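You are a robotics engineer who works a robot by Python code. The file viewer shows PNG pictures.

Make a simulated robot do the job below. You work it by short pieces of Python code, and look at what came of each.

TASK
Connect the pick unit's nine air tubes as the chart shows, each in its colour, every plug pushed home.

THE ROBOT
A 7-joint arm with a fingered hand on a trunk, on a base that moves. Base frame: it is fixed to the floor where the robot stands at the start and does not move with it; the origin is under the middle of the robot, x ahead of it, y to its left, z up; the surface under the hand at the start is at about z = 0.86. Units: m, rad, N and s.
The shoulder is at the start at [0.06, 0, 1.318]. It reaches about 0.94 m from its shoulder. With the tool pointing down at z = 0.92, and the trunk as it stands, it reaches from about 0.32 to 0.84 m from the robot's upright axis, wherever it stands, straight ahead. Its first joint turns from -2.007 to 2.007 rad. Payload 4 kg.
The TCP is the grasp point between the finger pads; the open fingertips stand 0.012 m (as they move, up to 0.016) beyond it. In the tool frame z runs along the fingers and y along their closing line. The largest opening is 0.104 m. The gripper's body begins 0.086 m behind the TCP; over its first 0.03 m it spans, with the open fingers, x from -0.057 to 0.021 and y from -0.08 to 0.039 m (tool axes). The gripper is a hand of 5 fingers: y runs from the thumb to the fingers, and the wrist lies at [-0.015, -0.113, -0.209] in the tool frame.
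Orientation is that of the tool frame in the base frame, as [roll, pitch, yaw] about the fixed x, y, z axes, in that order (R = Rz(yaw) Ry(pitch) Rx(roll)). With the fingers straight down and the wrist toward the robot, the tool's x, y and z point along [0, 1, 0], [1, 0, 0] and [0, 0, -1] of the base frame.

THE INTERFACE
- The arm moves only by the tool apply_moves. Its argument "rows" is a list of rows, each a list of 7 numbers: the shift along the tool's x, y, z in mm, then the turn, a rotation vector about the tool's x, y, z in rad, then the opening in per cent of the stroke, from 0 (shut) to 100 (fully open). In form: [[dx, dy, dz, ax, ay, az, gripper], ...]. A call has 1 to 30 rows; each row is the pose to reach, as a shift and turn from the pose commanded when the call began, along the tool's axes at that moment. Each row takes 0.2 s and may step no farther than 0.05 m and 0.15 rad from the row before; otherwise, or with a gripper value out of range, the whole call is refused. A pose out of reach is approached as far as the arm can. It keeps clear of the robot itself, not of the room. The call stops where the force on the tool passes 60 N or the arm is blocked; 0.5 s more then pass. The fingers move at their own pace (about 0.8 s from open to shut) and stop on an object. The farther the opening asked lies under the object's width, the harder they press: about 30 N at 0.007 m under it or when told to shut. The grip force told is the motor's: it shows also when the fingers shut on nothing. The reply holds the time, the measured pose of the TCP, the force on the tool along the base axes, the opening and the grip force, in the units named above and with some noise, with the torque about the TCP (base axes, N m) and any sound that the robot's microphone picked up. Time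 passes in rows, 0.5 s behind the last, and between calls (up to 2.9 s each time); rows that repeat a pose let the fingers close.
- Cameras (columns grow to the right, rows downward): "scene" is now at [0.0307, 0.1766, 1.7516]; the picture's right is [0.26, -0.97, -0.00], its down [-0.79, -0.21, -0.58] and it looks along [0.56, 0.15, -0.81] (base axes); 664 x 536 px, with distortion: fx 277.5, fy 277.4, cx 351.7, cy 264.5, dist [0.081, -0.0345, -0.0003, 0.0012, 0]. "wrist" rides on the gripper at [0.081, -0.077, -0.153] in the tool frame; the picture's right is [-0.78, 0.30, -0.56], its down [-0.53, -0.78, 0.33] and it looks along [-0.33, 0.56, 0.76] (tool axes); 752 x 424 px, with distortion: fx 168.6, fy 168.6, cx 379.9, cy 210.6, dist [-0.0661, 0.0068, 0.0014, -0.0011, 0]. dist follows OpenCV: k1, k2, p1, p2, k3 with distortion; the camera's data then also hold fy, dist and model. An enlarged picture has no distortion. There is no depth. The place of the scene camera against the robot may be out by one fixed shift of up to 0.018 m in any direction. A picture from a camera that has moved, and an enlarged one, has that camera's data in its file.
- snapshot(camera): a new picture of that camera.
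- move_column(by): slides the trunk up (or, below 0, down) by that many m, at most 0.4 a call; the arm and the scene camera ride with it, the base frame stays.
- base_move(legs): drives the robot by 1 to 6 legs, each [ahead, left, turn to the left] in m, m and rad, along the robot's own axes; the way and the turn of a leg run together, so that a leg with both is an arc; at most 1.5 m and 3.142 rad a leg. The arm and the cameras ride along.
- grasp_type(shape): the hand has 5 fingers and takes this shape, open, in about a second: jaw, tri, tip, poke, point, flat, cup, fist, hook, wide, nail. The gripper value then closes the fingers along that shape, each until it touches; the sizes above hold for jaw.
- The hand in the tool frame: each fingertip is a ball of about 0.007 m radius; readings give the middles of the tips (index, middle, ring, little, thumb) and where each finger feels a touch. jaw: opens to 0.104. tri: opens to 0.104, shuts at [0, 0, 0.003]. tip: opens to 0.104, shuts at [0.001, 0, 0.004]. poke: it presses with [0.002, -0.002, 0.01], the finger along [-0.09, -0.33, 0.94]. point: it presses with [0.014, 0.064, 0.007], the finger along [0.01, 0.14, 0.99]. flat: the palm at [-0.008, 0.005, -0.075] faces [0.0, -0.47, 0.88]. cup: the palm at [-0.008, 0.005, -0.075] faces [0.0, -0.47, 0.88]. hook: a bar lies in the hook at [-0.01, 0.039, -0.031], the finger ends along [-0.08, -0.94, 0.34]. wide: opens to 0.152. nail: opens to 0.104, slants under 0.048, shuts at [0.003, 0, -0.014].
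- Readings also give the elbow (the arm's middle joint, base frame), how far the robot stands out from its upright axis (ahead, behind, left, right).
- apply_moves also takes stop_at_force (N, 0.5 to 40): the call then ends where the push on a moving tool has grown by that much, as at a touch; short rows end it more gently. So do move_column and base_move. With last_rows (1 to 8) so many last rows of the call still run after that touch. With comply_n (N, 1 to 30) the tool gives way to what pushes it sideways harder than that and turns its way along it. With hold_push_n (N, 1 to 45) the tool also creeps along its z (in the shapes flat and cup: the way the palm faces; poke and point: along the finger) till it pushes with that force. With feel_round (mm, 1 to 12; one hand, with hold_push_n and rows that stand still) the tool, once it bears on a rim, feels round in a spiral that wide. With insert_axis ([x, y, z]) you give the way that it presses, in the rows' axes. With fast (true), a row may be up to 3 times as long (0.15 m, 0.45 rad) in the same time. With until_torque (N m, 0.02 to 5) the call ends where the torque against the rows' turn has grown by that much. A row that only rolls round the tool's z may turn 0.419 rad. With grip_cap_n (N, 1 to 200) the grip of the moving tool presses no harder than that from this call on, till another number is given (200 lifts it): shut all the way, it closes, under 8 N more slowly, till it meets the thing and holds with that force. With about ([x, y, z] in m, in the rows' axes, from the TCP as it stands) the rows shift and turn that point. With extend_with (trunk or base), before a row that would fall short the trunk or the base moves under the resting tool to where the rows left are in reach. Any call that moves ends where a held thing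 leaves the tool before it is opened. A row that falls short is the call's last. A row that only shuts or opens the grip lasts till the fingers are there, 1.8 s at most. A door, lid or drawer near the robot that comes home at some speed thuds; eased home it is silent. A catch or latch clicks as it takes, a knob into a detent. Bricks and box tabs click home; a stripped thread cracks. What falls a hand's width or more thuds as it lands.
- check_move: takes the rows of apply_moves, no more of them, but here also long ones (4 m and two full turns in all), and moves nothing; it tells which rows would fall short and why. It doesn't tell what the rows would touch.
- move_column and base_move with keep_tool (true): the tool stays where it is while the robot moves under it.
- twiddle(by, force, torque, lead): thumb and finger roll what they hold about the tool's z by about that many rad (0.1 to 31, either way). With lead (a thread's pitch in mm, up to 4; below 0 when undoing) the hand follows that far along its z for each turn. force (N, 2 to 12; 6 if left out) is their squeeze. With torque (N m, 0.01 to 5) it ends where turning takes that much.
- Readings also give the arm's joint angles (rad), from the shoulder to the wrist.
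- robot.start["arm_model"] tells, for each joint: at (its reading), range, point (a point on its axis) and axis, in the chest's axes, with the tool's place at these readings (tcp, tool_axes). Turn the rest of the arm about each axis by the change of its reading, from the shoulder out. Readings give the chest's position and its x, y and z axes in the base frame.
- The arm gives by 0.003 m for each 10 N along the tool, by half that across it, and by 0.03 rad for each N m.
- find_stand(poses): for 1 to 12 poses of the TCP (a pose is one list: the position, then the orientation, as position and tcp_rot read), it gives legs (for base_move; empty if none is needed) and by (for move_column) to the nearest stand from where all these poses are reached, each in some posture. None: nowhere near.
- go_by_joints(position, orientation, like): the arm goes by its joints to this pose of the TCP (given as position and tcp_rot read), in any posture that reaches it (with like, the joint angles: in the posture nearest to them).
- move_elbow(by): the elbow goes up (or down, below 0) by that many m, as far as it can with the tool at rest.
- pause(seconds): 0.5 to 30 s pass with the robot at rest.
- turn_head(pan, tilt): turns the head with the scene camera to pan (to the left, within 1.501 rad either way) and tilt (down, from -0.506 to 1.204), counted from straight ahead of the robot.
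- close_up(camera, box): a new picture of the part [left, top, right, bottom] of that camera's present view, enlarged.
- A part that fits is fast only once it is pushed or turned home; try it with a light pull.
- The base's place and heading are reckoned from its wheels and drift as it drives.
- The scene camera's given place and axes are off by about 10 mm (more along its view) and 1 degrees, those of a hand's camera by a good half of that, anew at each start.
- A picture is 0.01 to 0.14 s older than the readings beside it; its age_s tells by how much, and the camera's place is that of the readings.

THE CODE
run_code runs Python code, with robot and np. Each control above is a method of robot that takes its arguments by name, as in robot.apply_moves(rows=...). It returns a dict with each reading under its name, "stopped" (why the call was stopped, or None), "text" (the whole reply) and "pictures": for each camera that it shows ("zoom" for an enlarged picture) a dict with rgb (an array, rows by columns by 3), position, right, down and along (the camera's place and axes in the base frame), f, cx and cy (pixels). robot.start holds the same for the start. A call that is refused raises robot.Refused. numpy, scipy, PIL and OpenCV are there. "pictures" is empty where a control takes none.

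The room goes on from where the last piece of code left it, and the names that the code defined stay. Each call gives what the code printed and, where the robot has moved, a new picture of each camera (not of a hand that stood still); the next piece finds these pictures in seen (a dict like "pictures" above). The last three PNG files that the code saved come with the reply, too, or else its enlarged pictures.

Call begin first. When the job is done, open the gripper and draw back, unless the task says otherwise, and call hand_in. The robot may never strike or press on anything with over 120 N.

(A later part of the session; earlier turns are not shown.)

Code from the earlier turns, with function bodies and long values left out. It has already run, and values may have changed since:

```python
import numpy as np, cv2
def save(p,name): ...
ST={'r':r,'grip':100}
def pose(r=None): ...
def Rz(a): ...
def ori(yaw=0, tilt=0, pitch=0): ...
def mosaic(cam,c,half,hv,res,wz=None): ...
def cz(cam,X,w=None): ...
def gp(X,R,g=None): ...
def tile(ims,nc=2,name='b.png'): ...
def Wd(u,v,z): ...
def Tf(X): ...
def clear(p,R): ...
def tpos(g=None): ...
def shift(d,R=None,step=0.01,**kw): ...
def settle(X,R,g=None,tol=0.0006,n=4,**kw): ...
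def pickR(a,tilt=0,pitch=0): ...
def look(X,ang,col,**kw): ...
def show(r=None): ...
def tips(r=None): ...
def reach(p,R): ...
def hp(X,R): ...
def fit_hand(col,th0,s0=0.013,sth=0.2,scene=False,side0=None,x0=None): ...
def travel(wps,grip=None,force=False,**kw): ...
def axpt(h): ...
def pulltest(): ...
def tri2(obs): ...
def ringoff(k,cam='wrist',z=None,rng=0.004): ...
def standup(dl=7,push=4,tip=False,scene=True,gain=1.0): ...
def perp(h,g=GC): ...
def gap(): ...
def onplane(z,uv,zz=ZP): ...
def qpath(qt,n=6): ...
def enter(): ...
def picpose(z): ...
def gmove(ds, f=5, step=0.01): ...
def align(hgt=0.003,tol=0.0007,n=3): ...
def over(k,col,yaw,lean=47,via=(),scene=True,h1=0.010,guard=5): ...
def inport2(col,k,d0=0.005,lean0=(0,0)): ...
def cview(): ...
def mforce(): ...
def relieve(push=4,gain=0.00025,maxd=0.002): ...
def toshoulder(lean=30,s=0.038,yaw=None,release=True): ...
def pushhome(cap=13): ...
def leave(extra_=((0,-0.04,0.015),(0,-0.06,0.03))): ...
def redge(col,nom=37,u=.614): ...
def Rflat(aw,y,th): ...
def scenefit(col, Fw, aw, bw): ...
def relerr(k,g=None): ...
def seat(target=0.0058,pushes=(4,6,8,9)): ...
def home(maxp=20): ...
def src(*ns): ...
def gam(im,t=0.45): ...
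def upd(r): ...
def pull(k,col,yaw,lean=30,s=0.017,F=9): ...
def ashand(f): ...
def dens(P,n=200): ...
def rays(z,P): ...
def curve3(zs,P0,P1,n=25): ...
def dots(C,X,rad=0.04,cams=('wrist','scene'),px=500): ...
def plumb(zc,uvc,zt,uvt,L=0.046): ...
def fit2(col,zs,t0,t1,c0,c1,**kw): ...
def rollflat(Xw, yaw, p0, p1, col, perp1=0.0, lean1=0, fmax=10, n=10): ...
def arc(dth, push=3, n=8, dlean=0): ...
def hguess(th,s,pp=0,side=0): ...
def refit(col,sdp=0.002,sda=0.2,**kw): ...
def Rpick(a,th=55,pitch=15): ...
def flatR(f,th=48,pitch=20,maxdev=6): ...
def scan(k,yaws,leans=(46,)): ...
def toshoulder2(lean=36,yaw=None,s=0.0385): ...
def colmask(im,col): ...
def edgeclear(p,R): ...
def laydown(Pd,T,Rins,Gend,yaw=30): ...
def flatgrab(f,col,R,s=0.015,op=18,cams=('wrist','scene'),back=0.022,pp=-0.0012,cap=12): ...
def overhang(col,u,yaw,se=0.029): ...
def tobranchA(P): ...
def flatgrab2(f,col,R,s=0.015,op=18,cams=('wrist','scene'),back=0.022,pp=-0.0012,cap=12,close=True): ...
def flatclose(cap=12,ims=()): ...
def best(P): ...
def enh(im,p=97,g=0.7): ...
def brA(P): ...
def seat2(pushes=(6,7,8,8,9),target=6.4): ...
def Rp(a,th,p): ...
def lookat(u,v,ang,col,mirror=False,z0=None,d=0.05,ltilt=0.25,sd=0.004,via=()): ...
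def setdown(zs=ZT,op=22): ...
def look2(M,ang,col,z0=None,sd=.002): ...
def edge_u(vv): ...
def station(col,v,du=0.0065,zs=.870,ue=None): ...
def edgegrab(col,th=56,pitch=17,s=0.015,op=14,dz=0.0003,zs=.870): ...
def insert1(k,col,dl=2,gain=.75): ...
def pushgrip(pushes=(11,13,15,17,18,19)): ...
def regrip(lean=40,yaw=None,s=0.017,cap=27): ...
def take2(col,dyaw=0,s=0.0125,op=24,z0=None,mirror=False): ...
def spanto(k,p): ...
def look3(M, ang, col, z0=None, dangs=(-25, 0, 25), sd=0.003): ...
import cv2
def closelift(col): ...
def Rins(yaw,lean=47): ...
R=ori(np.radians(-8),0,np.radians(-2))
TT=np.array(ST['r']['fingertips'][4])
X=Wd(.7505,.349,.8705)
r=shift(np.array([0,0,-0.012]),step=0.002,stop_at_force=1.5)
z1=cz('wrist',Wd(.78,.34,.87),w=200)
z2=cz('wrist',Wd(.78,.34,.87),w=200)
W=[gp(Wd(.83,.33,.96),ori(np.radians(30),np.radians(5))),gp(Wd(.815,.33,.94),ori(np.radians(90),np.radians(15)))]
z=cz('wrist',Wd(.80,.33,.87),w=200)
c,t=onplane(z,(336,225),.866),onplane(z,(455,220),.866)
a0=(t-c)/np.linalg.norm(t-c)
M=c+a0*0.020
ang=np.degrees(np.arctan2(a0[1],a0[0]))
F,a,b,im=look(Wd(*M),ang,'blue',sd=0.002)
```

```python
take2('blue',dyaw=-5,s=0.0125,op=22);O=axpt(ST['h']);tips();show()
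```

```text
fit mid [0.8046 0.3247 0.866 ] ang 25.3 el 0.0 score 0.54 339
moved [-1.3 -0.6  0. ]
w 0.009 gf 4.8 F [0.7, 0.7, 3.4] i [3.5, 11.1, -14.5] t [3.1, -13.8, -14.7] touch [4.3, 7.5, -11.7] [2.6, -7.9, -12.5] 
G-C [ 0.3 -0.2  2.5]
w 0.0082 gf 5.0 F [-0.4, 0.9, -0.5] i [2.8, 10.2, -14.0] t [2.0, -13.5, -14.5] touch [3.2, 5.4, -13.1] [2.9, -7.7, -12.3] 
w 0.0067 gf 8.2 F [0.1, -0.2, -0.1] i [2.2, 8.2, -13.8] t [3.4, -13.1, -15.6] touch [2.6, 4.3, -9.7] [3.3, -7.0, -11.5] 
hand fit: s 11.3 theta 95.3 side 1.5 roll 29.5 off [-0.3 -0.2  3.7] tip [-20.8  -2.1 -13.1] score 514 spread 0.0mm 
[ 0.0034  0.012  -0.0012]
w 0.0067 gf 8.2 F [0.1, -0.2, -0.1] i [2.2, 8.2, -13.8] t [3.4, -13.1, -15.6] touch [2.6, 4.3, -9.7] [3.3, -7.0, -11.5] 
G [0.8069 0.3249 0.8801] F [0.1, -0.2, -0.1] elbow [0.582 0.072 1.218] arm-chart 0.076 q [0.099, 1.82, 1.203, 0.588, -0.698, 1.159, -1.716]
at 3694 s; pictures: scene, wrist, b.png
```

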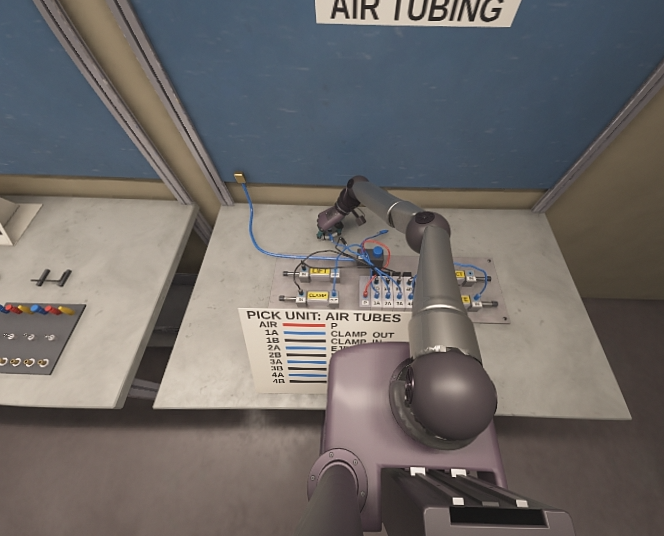

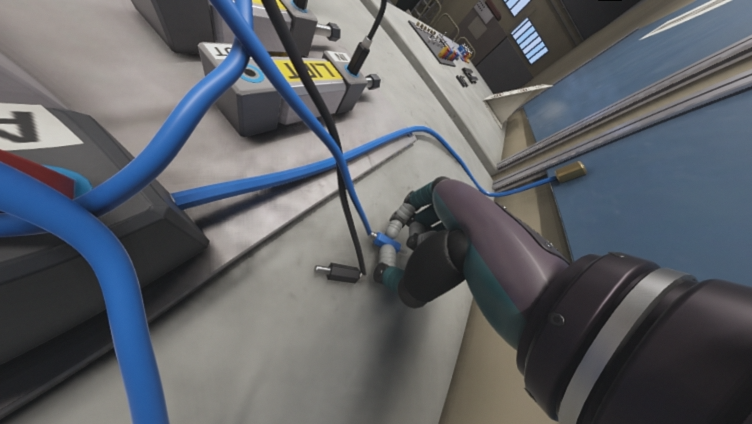

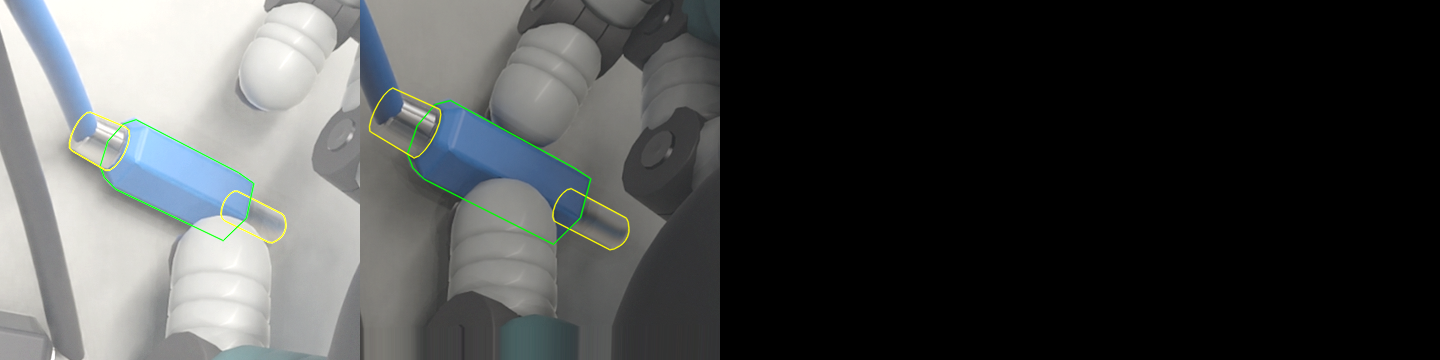

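```python
W=[gp(Wd(.805,.315,.95),ori(np.radians(105)),O),gp(Wd(.81,.29,1.03),ori(np.radians(95)),O),gp(Wd(.80,.22,1.14),ori(np.radians(70)),O),gp(Wd(.80,.10,1.16),ori(np.radians(45)),O)]
print([spanto('A3',p) for p in W],[clear(*p)['wall'] for p in W],[round(reach(*p),3) for p in W])
travel(W,step=0.012,stop_at_force=2.5);tips();show()
zs=cz('scene',Wd(.68,.18,1.0),w=150);save(zs['rgb'],'a.png')
```

```text
[0.34, 0.337, 0.339, 0.326] [0.065, 0.078, 0.103, 0.106] [np.float64(0.635), np.float64(0.602), np.float64(0.535), np.float64(0.502)]
w 0.0061 gf 7.8 F [0.2, -1.0, 0.5] i [3.0, 8.8, -13.9] t [2.4, -12.7, -15.1] touch [1.2, 4.0, -8.5] [1.9, -8.3, -10.8] 
G [0.8007 0.1025 1.1636] F [0.2, -1.0, 0.5] elbow [ 0.434 -0.119  1.489] arm-chart 0.206 q [0.866, 0.995, 1.096, 1.545, -0.548, 0.613, -0.62]
at 3715 s; pictures: scene, wrist, a.png
```

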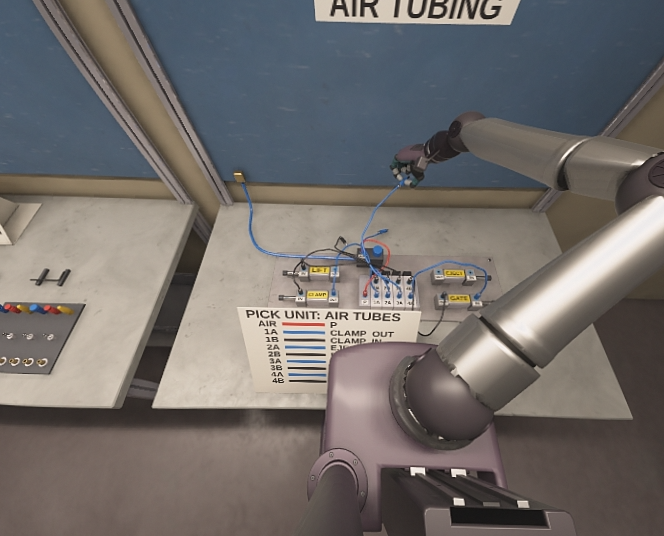

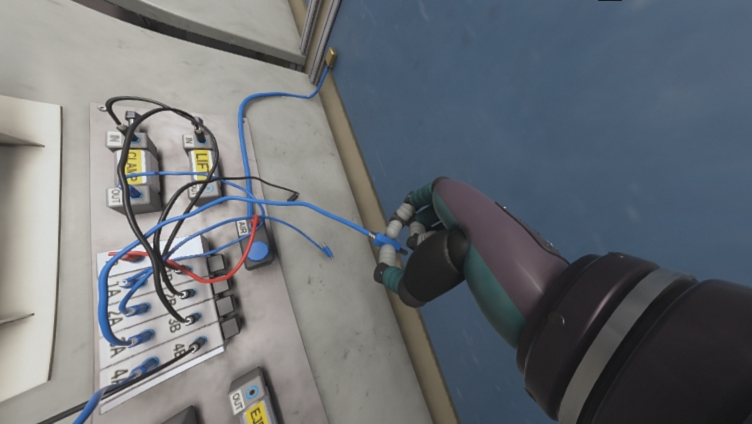

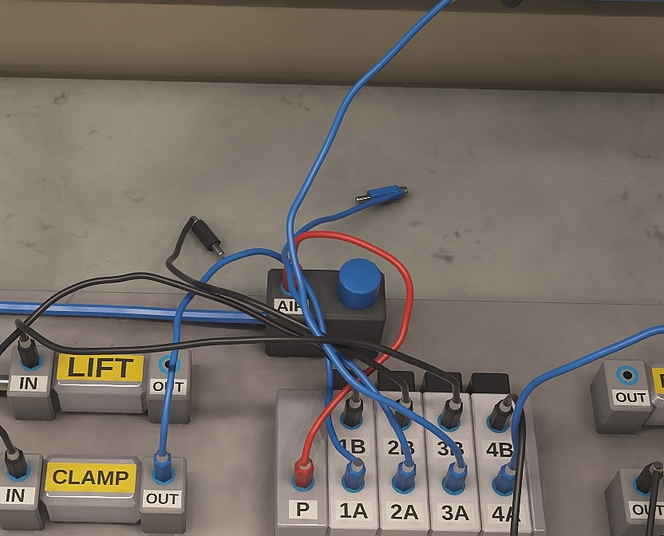

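```python
W=[gp(Wd(.80,0.0,1.14),ori(np.radians(25)),O),gp(Wd(.78,-.08,1.07),ori(np.radians(10)),O),gp(Wd(.75,-.125,.98),ori(0),O)]
print([spanto('A3',p) for p in W])
travel(W,step=0.01,stop_at_force=2);tips();show()
zs=cz('scene',Wd(.66,.08,.98),w=150);save(zs['rgb'],'a.png')
```

```text
[0.325, 0.309, 0.294]
w 0.0061 gf 8.4 F [-0.4, -0.5, -0.9] i [3.0, 8.8, -13.9] t [3.5, -13.0, -14.3] touch [1.2, 3.8, -8.0] [1.7, -7.9, -9.6] 
G [ 0.7525 -0.1251  0.9834] F [-0.4, -0.5, -0.9] elbow [ 0.431 -0.144  1.462] arm-chart 0.206 q [0.915, 1.087, 0.489, 1.627, -0.503, -0.012, -0.274]
at 3730 s; pictures: scene, wrist, a.png
```

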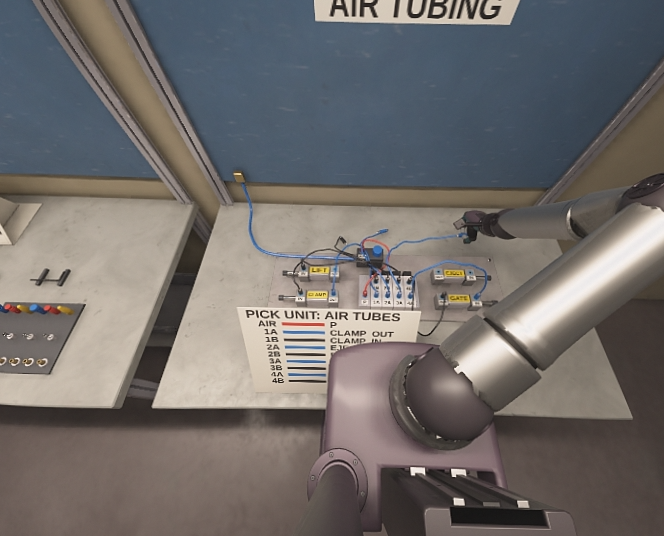

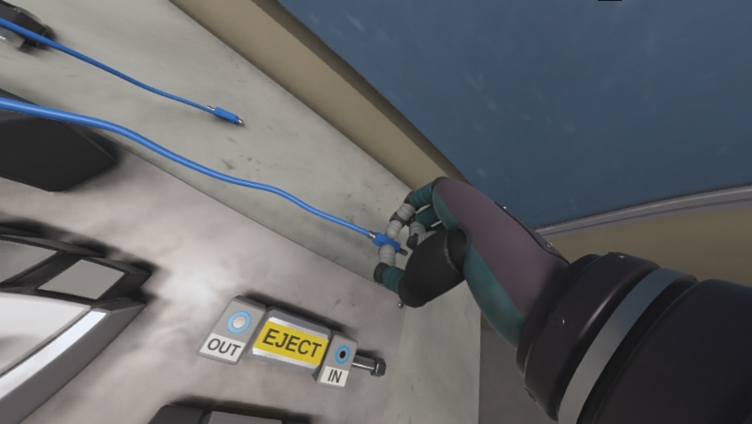

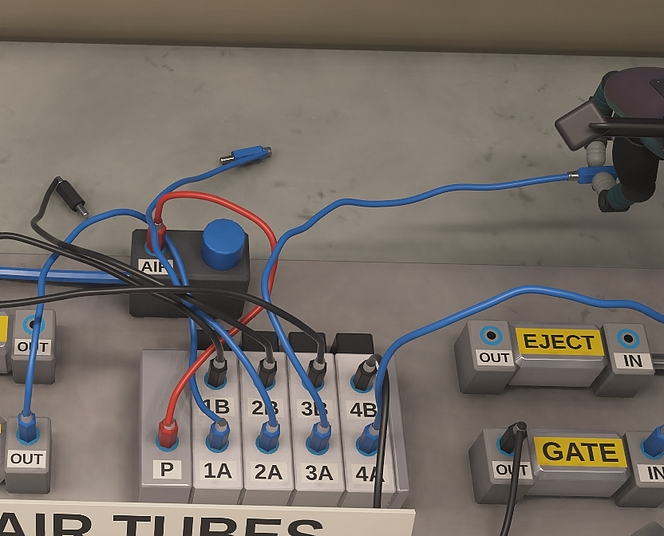

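```python
def edgeview(v):
    c=Wd(.735,v,.870);im,back=mosaic('wrist',c,0.02,0.05,0.0001);im=enh(im).copy()
    for du in (-.005,0,.005):
        y=int((0.02-du)/0.0001);cv2.line(im,(0,y),(25,y),(255,0,0),1);cv2.line(im,(im.shape[1]-25,y),(im.shape[1],y),(255,0,0),1)
    save(im,'a.png')
travel([gp(Wd(.732,-.115,.90),ori(0),O)],step=0.01,stop_at_force=2);tips();show()
h=fit_hand('blue',ST['h']['th'],s0=ST['h']['s']);ST['h']=h;O=axpt(h)
station('blue',-.115,ue=.735,du=0.006);edgeview(-.115)
```

```text
w 0.006 gf 8.3 F [-0.1, 0.6, -0.6] i [4.0, 8.5, -13.9] t [3.5, -13.0, -14.3] touch [0.9, 3.9, -9.2] [1.8, -8.8, -11.1] 
G [ 0.7364 -0.1156  0.9034] F [-0.1, 0.6, -0.6] elbow [ 0.456 -0.153  1.407] arm-chart 0.196 q [0.871, 1.257, 0.403, 1.593, -0.522, -0.171, -0.304] 
hand fit: s 11.6 theta 99.7 side -2.9 roll 29.7 off [-0.5 -1.   3.4] tip [-20.   -4.4 -14.6] score 553 spread 0.4mm 
edge u 0.7350
stopped in row 5: th [ 0.5 -2.2  1.3]
fit mid [ 0.7307 -0.1141  0.876 ] ang -97.6 el 0.0 score 0.85 404
edge u 0.7332
at 3742 s; pictures: scene, wrist, b.png, a.png
```

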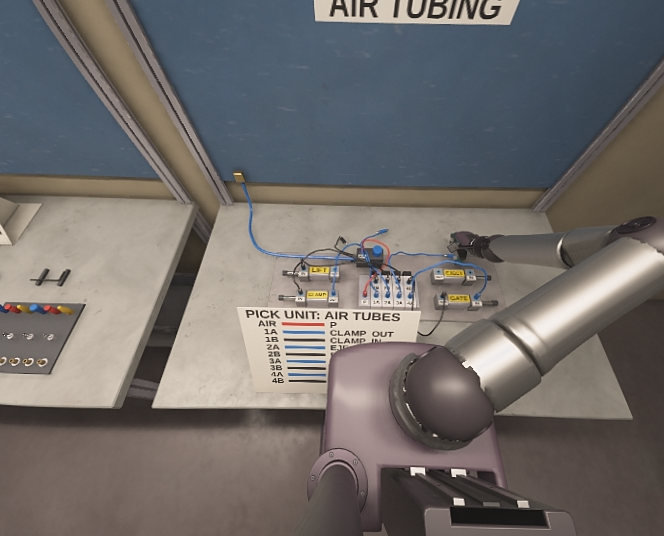

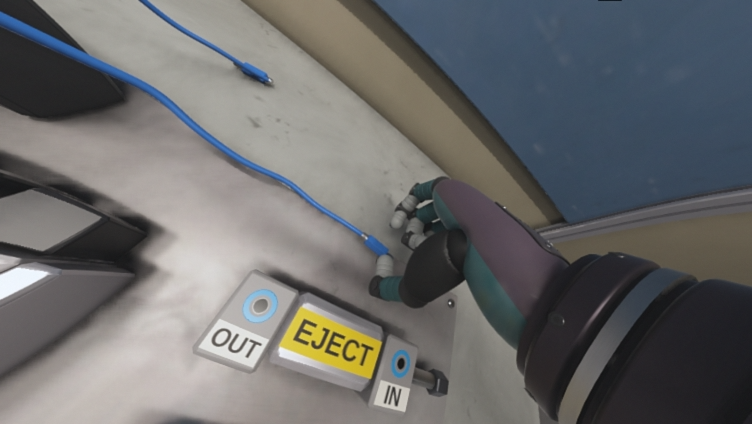

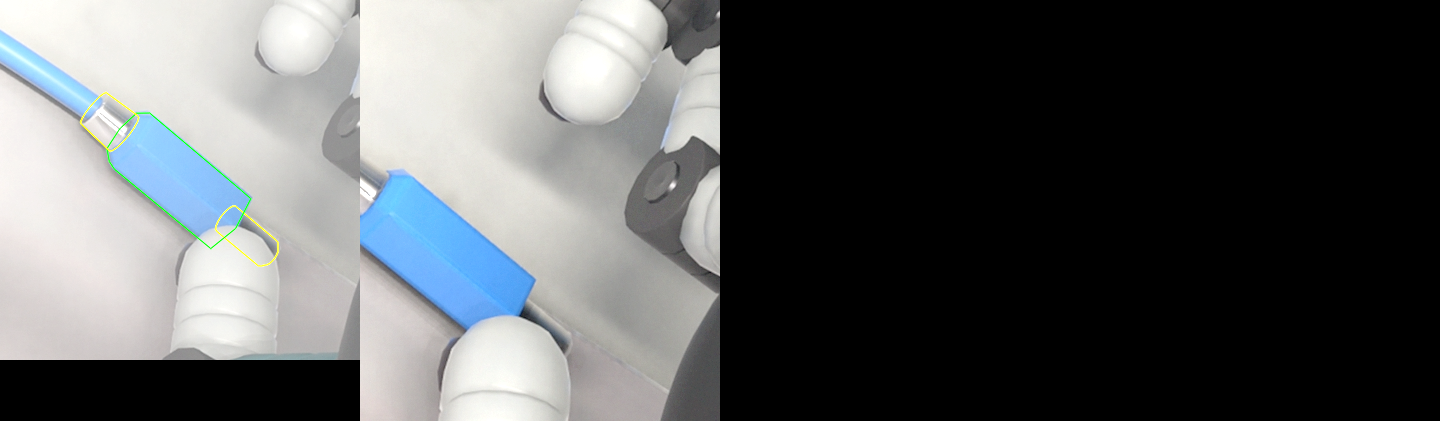

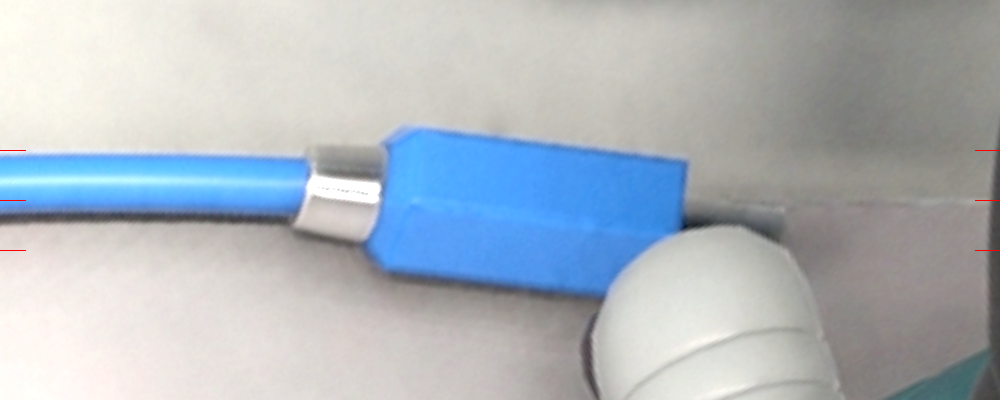

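```python
edgegrab('blue')
```

```text
{'chart': 0.214, 'wall': 0.174, 'table': -0.001, 'unit': 0.004, 'plugs': 0.058} reach 0.513 cam [0.699 0.035 0.967]
fit mid [ 0.7328 -0.1125  0.876 ] ang -96.8 el 0.0 score 0.82 380
moved [2.1 1.5 0. ]
G-X [-2.1  0.8 -0.3] F [-0.7  0.1 -0.6]
G [ 0.7332 -0.113   0.877 ] F [-0.6, -0.3, -0.6] elbow [0.583 0.162 1.359] arm-chart 0.154 q [-0.166, 1.395, -0.569, 1.504, 0.082, -0.019, -0.093]
at 3751 s; pictures: scene, wrist, b.png
```

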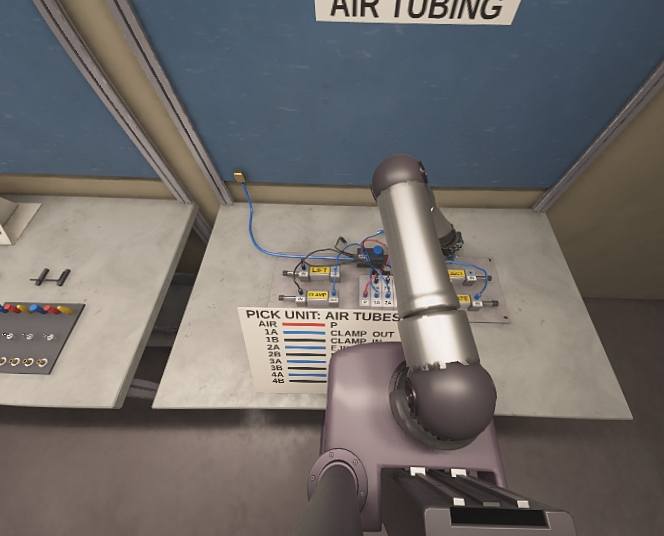

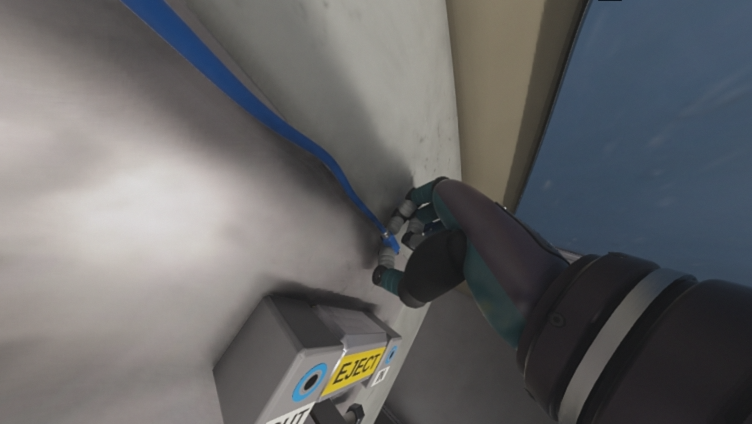

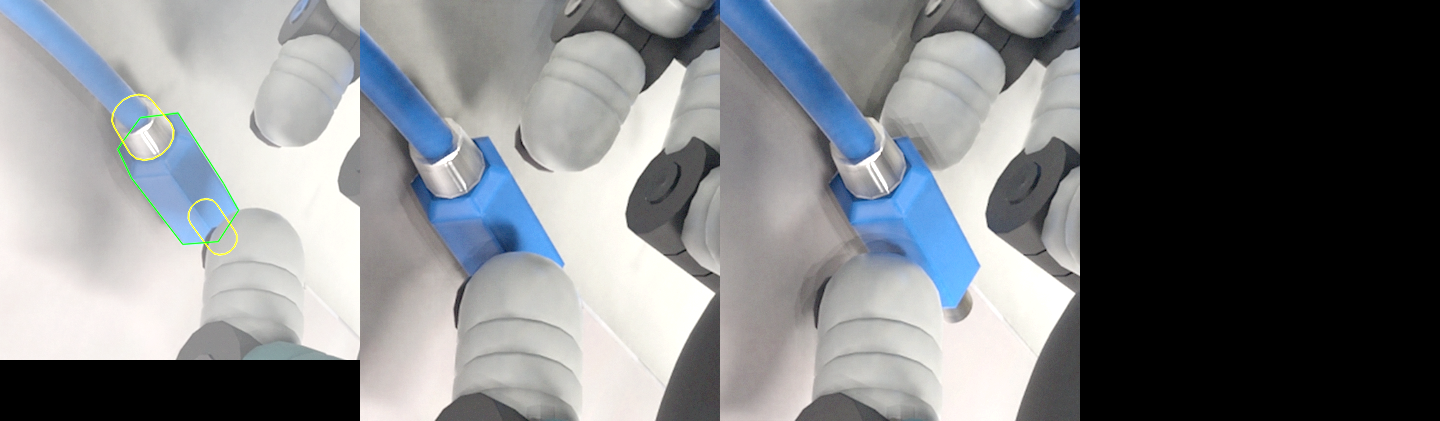

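```python
closelift('blue')
```

```text
w 0.0091 gf 7.9 F [2.4, 1.4, 0.1] i [2.9, 11.1, -13.2] t [2.6, -12.1, -15.7] touch [2.3, 7.1, -10.6] [3.2, -5.6, -13.4] 
w 0.0083 gf 11.5 F [2.1, 1.3, 0.1] i [4.1, 10.3, -13.2] t [2.6, -10.6, -15.6] touch [3.0, 5.8, -11.6] [3.1, -6.0, -14.3] 
hand fit: s 15.1 theta 59.6 side -1.8 roll 11.9 off [-0.4 -0.  -0.7] tip [-20.5  -1.   -1.4] score 439 spread 0.6mm 
[-0.001   0.0152  0.0014]
gf 11.5 gap 21.090756269038813
w 0.0076 gf 12.3 F [-0.5, -1.1, -0.4] i [2.8, 11.7, -13.3] t [2.6, -10.6, -15.6] touch [2.1, 6.3, -12.2] [1.6, -6.4, -13.7] 
w 0.0076 gf 15.2 F [0.4, -0.9, -1.2] i [2.8, 11.7, -13.3] t [2.6, -10.6, -15.6] touch [1.1, 6.1, -12.5] [1.6, -5.2, -14.0] 
w 0.0076 gf 16.0 F [-0.3, -0.3, -0.6] i [2.8, 11.7, -13.3] t [2.6, -10.6, -15.6] touch [2.5, 6.0, -12.4] [1.5, -6.5, -14.0] 
hand fit: s 15.9 theta 60.7 side -2.6 roll 11.5 off [ 0.2 -0.4  0.3] tip [-21.4  -1.1  -0.5] score 431 spread 0.1mm 
[-0.0002  0.0164  0.0017]
at 3757 s; pictures: scene, wrist, b.png
```

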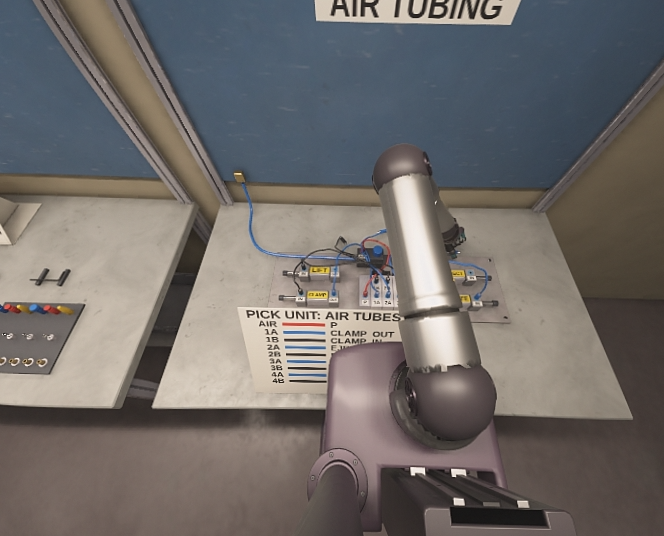

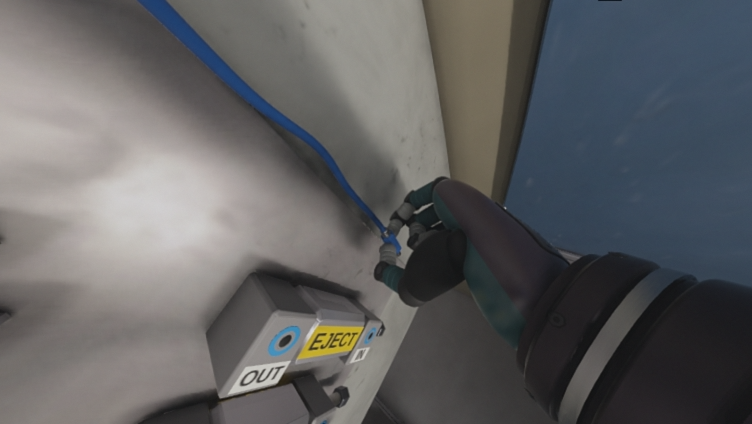

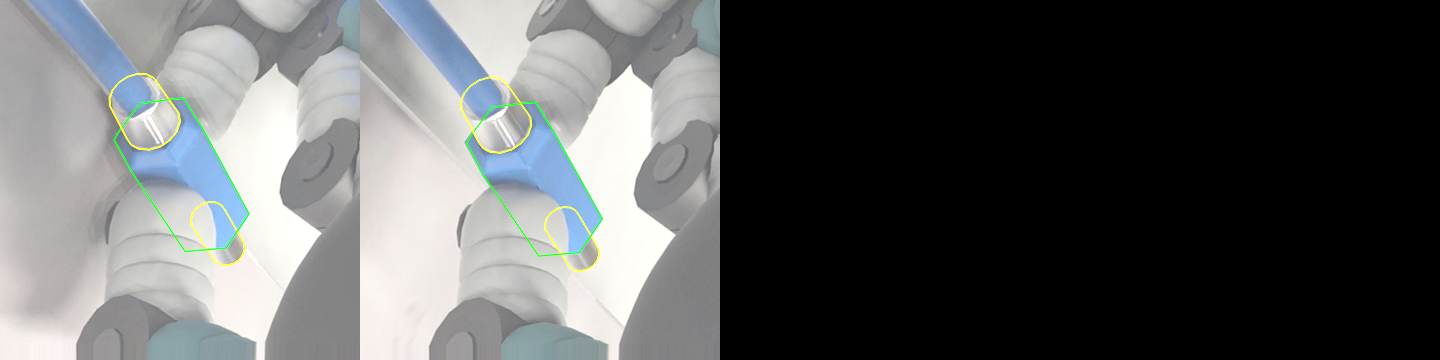

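```python
h=ST['h'];O=axpt(h);R0=pose()[1]
W=[gp(Wd(.745,-.11,1.0),R0,O),gp(Wd(.77,-.05,1.11),ori(np.radians(20),np.radians(0)),O),gp(Wd(.76,.08,1.19),ori(np.radians(50),np.radians(20)),O),gp(Wd(.72,.22,1.18),ori(np.radians(82),np.radians(36)),O),gp(Wd(.70,.33,1.10),Rins(98),O)]
print([spanto('A3',p) for p in W],[clear(*p)['wall'] for p in W],[round(reach(*p),3) for p in W])
travel(W[:3],step=0.012,stop_at_force=2.5);tips();show()
if ST['r']['elbow'][2]<1.47: upd(robot.move_elbow(by=0.08));show()
travel(W[3:],step=0.012,stop_at_force=2.5);tips();show()
h=fit_hand('blue',h['th'],s0=h['s'],scene=True);ST['h']=h;tile(h['ims'],4)
zs=cz('scene',Wd(.65,.25,1.0),w=150);save(zs['rgb'],'a.png')
```

```text
[0.283, 0.305, 0.318, 0.313, 0.32] [0.162, 0.146, 0.129, 0.083, 0.045] [np.float64(0.482), np.float64(0.475), np.float64(0.539), np.float64(0.59), np.float64(0.645)]
w 0.0078 gf 15.8 F [-0.1, -0.1, 0.5] i [4.7, 10.0, -14.0] t [3.4, -10.9, -15.8] touch [1.5, 6.3, -11.8] [2.3, -5.9, -14.0] 
G [0.7605 0.0823 1.1913] F [-0.1, -0.1, 0.5] elbow [ 0.431 -0.113  1.5  ] arm-chart 0.206 q [0.855, 0.958, 0.935, 1.393, 0.0, 0.997, -0.969] 
w 0.0077 gf 15.7 F [-0.4, -0.6, 0.5] i [4.7, 10.0, -14.0] t [3.4, -10.9, -15.8] touch [1.9, 5.4, -12.6] [2.7, -5.5, -14.5] 
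G [0.7005 0.3313 1.1013] F [-0.4, -0.6, 0.5] elbow [0.589 0.067 1.341] arm-chart 0.146 q [0.11, 1.45, 0.911, 0.803, -0.054, 1.662, -1.038] 
hand fit: s 16.6 theta 62.9 side -4.2 roll 9.6 off [0.1 0.3 0.3] tip [-21.3  -2.3  -1.6] score 683 spread 0.7mm [0.7 0.3]
at 3792 s; pictures: scene, wrist, b.png, a.png
```

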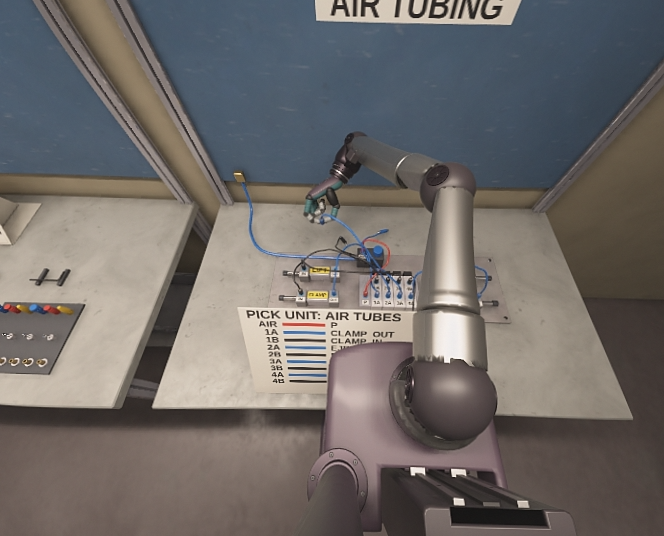

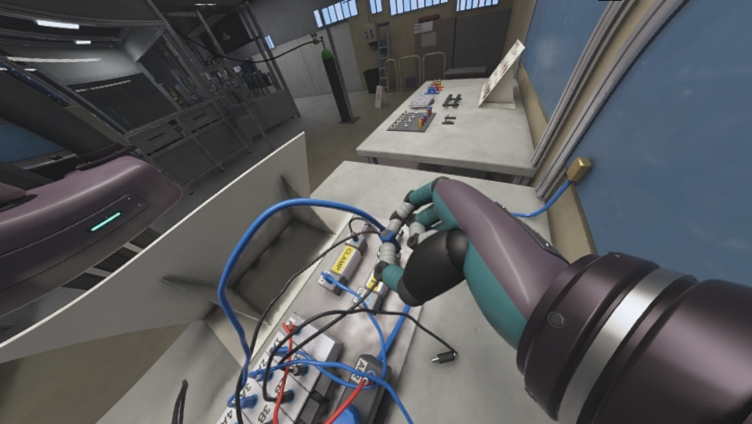

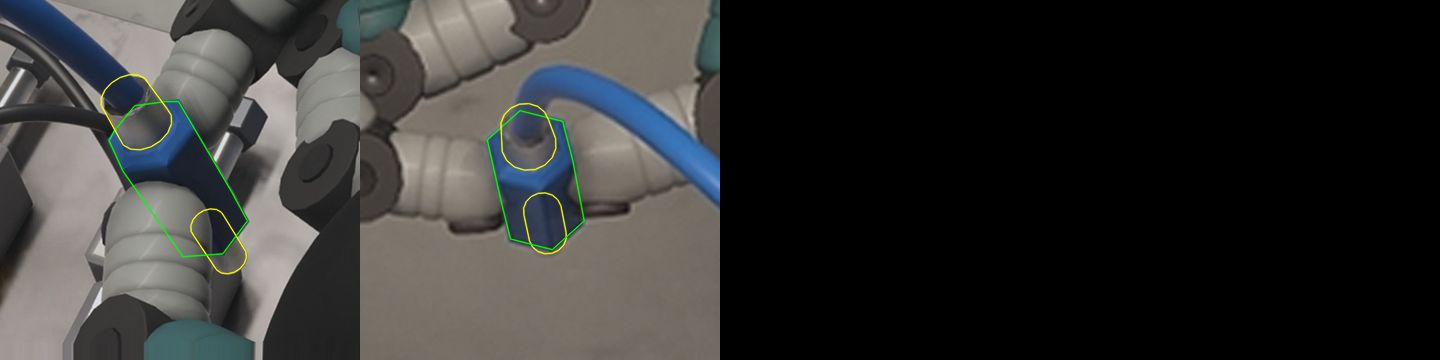

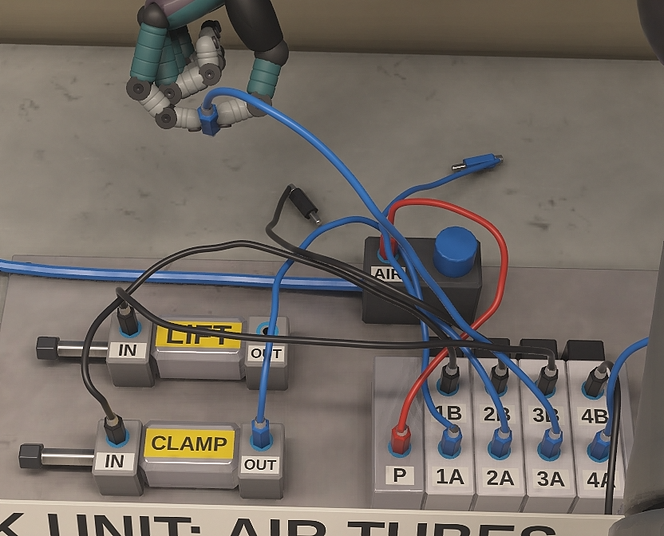

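```python
O=axpt(h)
travel([gp(Wd(.70,.345,1.0),Rins(98),O),gp(Wd(.695,.345,.953),Rins(98),O)],step=0.008,stop_at_force=2.5);tips();show();print(clear(*pose()))
h=fit_hand('blue',h['th'],s0=h['s'],scene=True);ST['h']=h
zs=cz('scene',Wd(.65,.28,.96),w=112);save(zs['rgb'],'a.png');zw=cz('wrist',Wd(.66,.30,.95),w=300);save(enh(zw['rgb']),'b.png')
```

```text
w 0.0074 gf 15.5 F [0.2, -0.3, 0.3] i [4.7, 10.0, -14.0] t [3.5, -10.9, -15.9] touch [3.5, 6.3, -13.1] [4.1, -6.3, -15.4] 
G [0.697 0.344 0.952] F [0.2, -0.3, 0.3] elbow [0.586 0.116 1.23 ] arm-chart 0.083 q [-0.03, 1.768, 0.852, 0.48, -0.087, 1.662, -1.22] 
{'chart': 0.294, 'wall': 0.048, 'table': 0.073, 'unit': 0.042, 'plugs': 0.041}
hand fit: s 15.2 theta 62.4 side -6.7 roll 6.8 off [-0.1 -0.5 -0.3] tip [-20.   -4.1  -2.7] score 514 spread 0.2mm [0.8 1.4]
at 3800 s; pictures: scene, wrist, a.png, b.png
```

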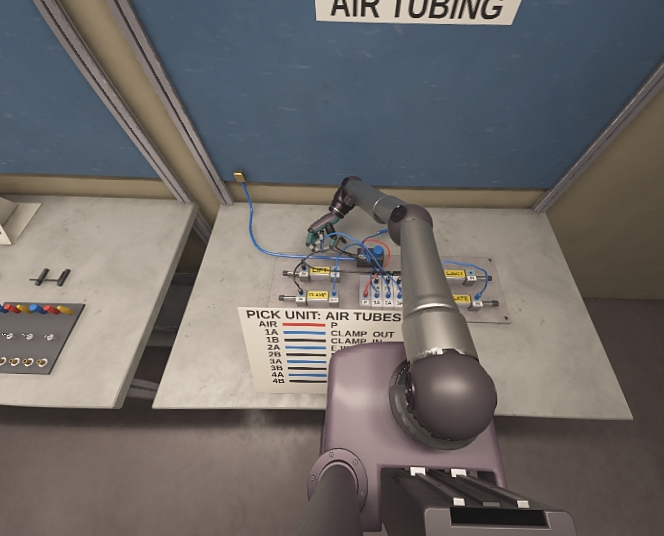

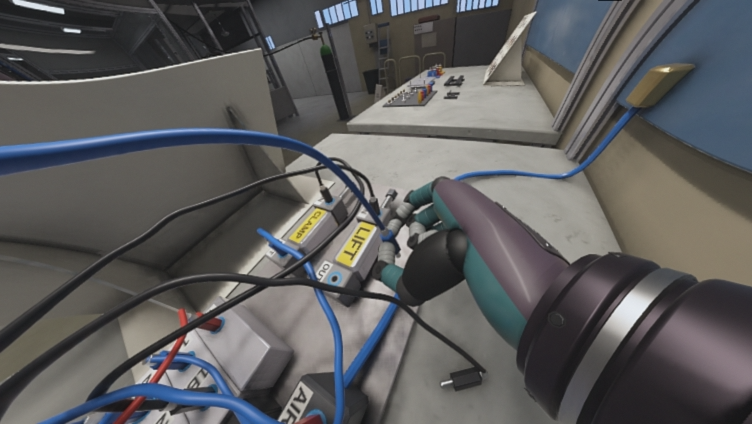

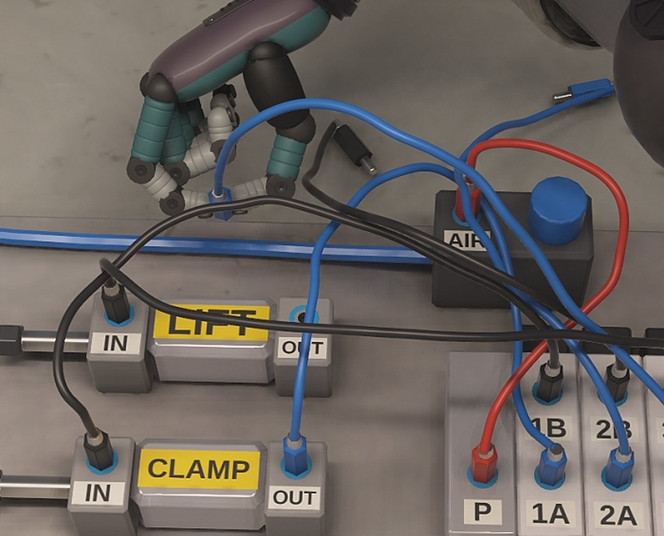

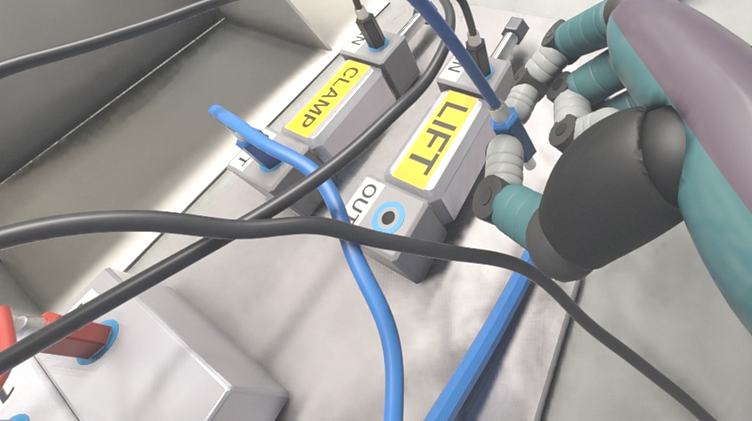

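```python
h=ST['h']
travel([hp(Wd(.668,.322,.926),Rins(98))],step=0.005,stop_at_force=2.5);tips();show()
zs=cz('scene',Wd(.65,.28,.96),w=112);save(zs['rgb'],'a.png');zw=cz('wrist',Wd(.655,.30,.94),w=260);save(enh(zw['rgb']),'b.png')
```

```text
w 0.0074 gf 15.9 F [0.0, 0.9, 0.2] i [4.7, 10.0, -14.0] t [3.5, -10.9, -15.9] touch [1.8, 6.1, -13.4] [3.2, -6.2, -14.1] 
G [0.6605 0.3216 0.9507] F [0.0, 0.9, 0.2] elbow [0.586 0.057 1.251] arm-chart 0.096 q [0.14, 1.709, 0.874, 0.801, -0.131, 1.51, -1.243]
at 3803 s; pictures: scene, wrist, a.png, b.png
```

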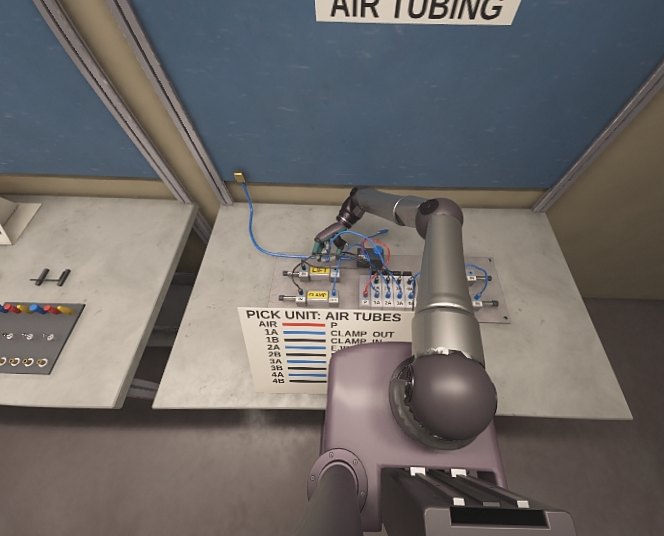

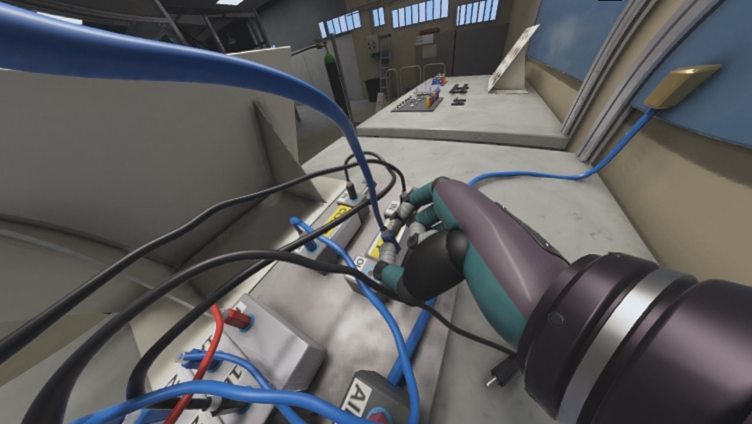

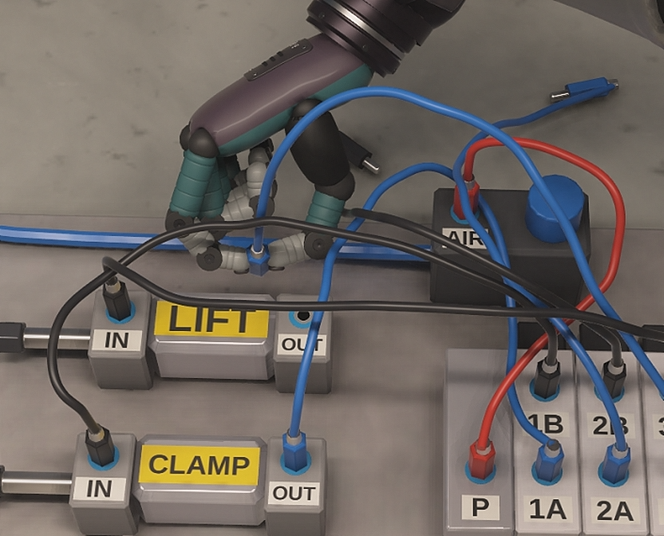

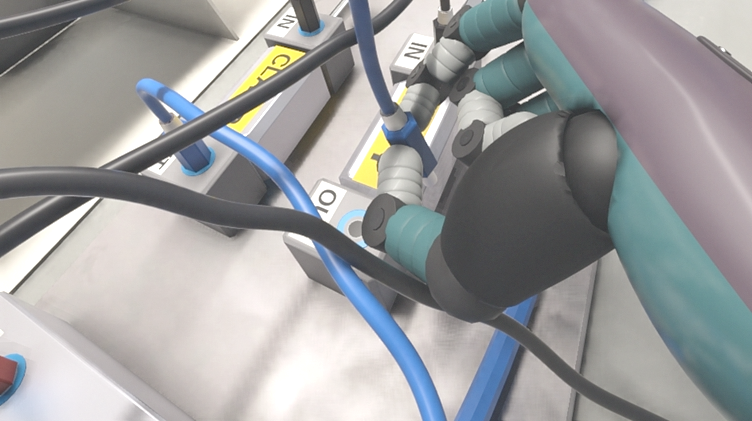

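```python
h=fit_hand('blue',np.radians(55),s0=ST['h']['s'],scene=True);ST['h']=h
over('LO','blue',98,47,via=[],h1=.010,guard=3)
zs=cz('scene',Wd(.65,.28,.96),w=112);save(zs['rgb'],'a.png')
```

```text
hand fit: s 16.3 theta 61.8 side -5.8 roll 6.8 off [-0.   0.2 -0. ] tip [-20.8  -3.1  -1.6] score 551 spread 0.1mm [1.1 0.9]
hand fit: s 16.1 theta 61.6 side -5.6 roll 7.9 off [-0.1  0.  -0.1] tip [-20.6  -3.2  -1.8] score 545 spread 0.3mm [0.4 0.6]
ring LO wrist off mm 0.4 -1.6 score 18.2
hand fit: s 16.0 theta 61.4 side -5.5 roll 7.9 off [-0.1  0.  -0.2] tip [-20.5  -3.1  -1.8] score 535 spread 0.1mm [0.5 0.9]
ring LO wrist off mm -1.0 -1.2 score 22.8
ring LO scene off mm 0.2 -0.6 score 27.7
  scene [-2.  -0.6  4.7] 123  wrist [-1.2 -0.9  4.7]
tip-ring [-1.5 -0.6  4.2]
G [0.6375 0.2957 0.944 ] F [-0.3, 1.1, 0.6] elbow [0.582 0.027 1.264] arm-chart 0.105 q [0.227, 1.67, 0.84, 0.96, -0.152, 1.436, -1.258] 
{'chart': 0.235, 'wall': 0.107, 'table': 0.066, 'unit': 0.02, 'plugs': 0.028}
at 3807 s; pictures: scene, wrist, b.png, a.png
```

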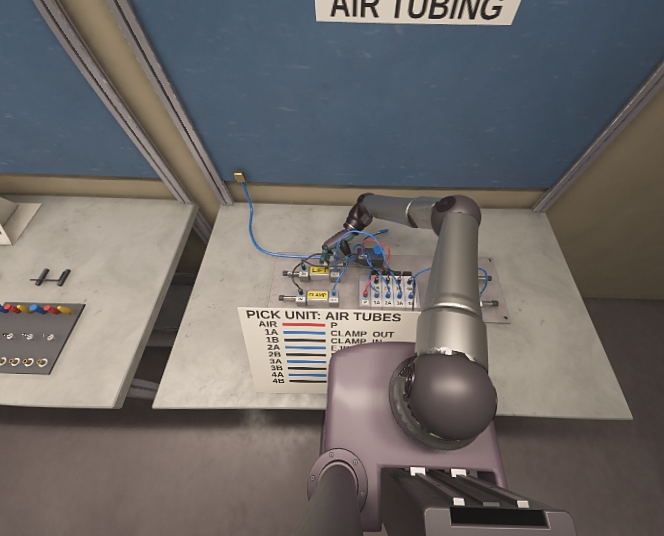

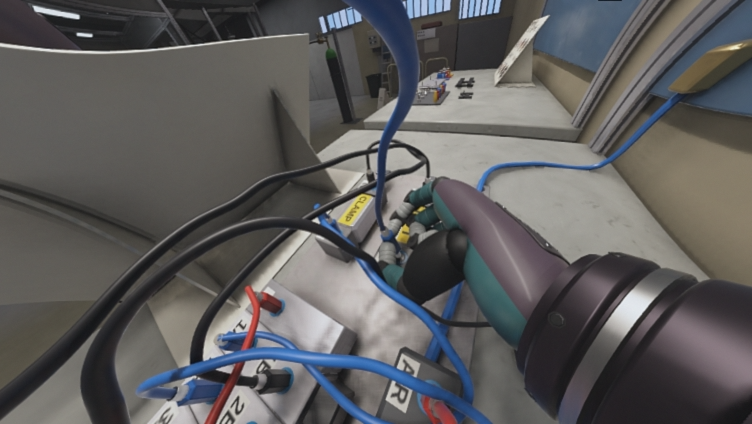

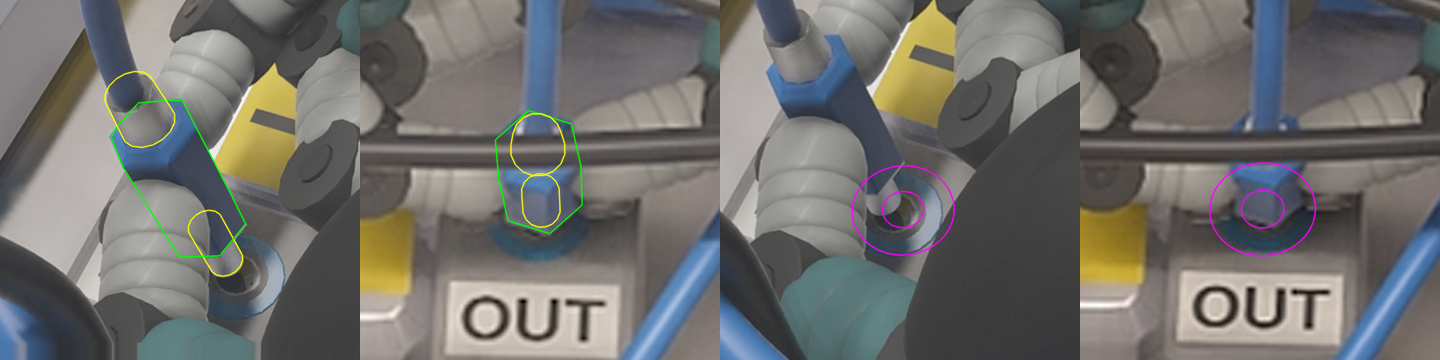

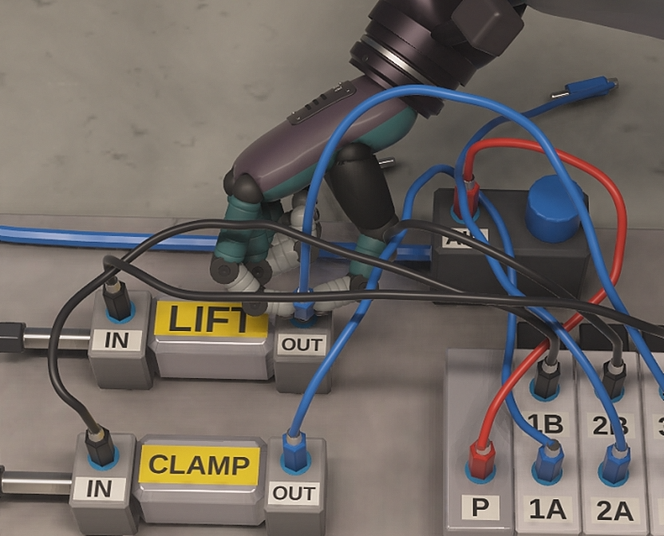

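```python
insert1('LO','blue',dl=1,gain=.6)
```

```text
ring LO wrist off mm -1.0 -1.2 score 23.0
ring LO scene off mm 0.1 -0.6 score 27.7
  scene [-1.7 -0.6  4.9] 122  wrist [-1.2 -0.9  4.7]
tip-ring [-1.4 -0.7  4.3]
ring LO wrist off mm 1.2 -1.1 score 18.5
ring LO scene off mm 0.3 -0.6 score 32.1
  scene [0.7 0.2 2. ] 134  wrist [0.4 0.3 3. ]
tip-ring [0.5 0.3 2.8]

ring LO wrist off mm 0.5 -1.5 score 18.7
ring LO scene off mm -2.6 3.2 score 11.3
tip-ring [-0.3  0.1 -1.7] by arm -0.2 [-0.2  0.5  4. ]
hand fit: s 15.8 theta 61.6 side -5.8 roll 9.0 off [-0.1  0.1 -0.1] tip [-20.3  -3.1  -1.8] score 530 spread 4.5mm [0.8 0.1]
 lean 46.8 plug axis [ 0.253  0.03  -0.967] incl 14.7 tip-T [-0.4  0.1 -1.6] O-T [-7.4 -0.8 25.4] F [-0.2  0.5  4. ] unit 0.015
[-0.0004  0.0149  0.0011]
steer [4.4 0.5 0. ]
None []
hand fit: s 15.9 theta 55.3 side -6.2 roll 7.1 off [-0.   0.3 -0. ] tip [-18.5  -3.3   0.6] score 540 spread 0.1mm [-0.2 -0.8]
 lean 46.2 plug axis [ 0.157  0.007 -0.988] incl 9.1 tip-T [ 0.2  1.  -1.3] O-T [-4.2  0.8 26.2] F [-2.5 -0.1  3.8] unit 0.014
[-0.0003  0.0146  0.0011] 21.34689672996991
at 3812 s; pictures: scene, wrist, a.png, b.png
```

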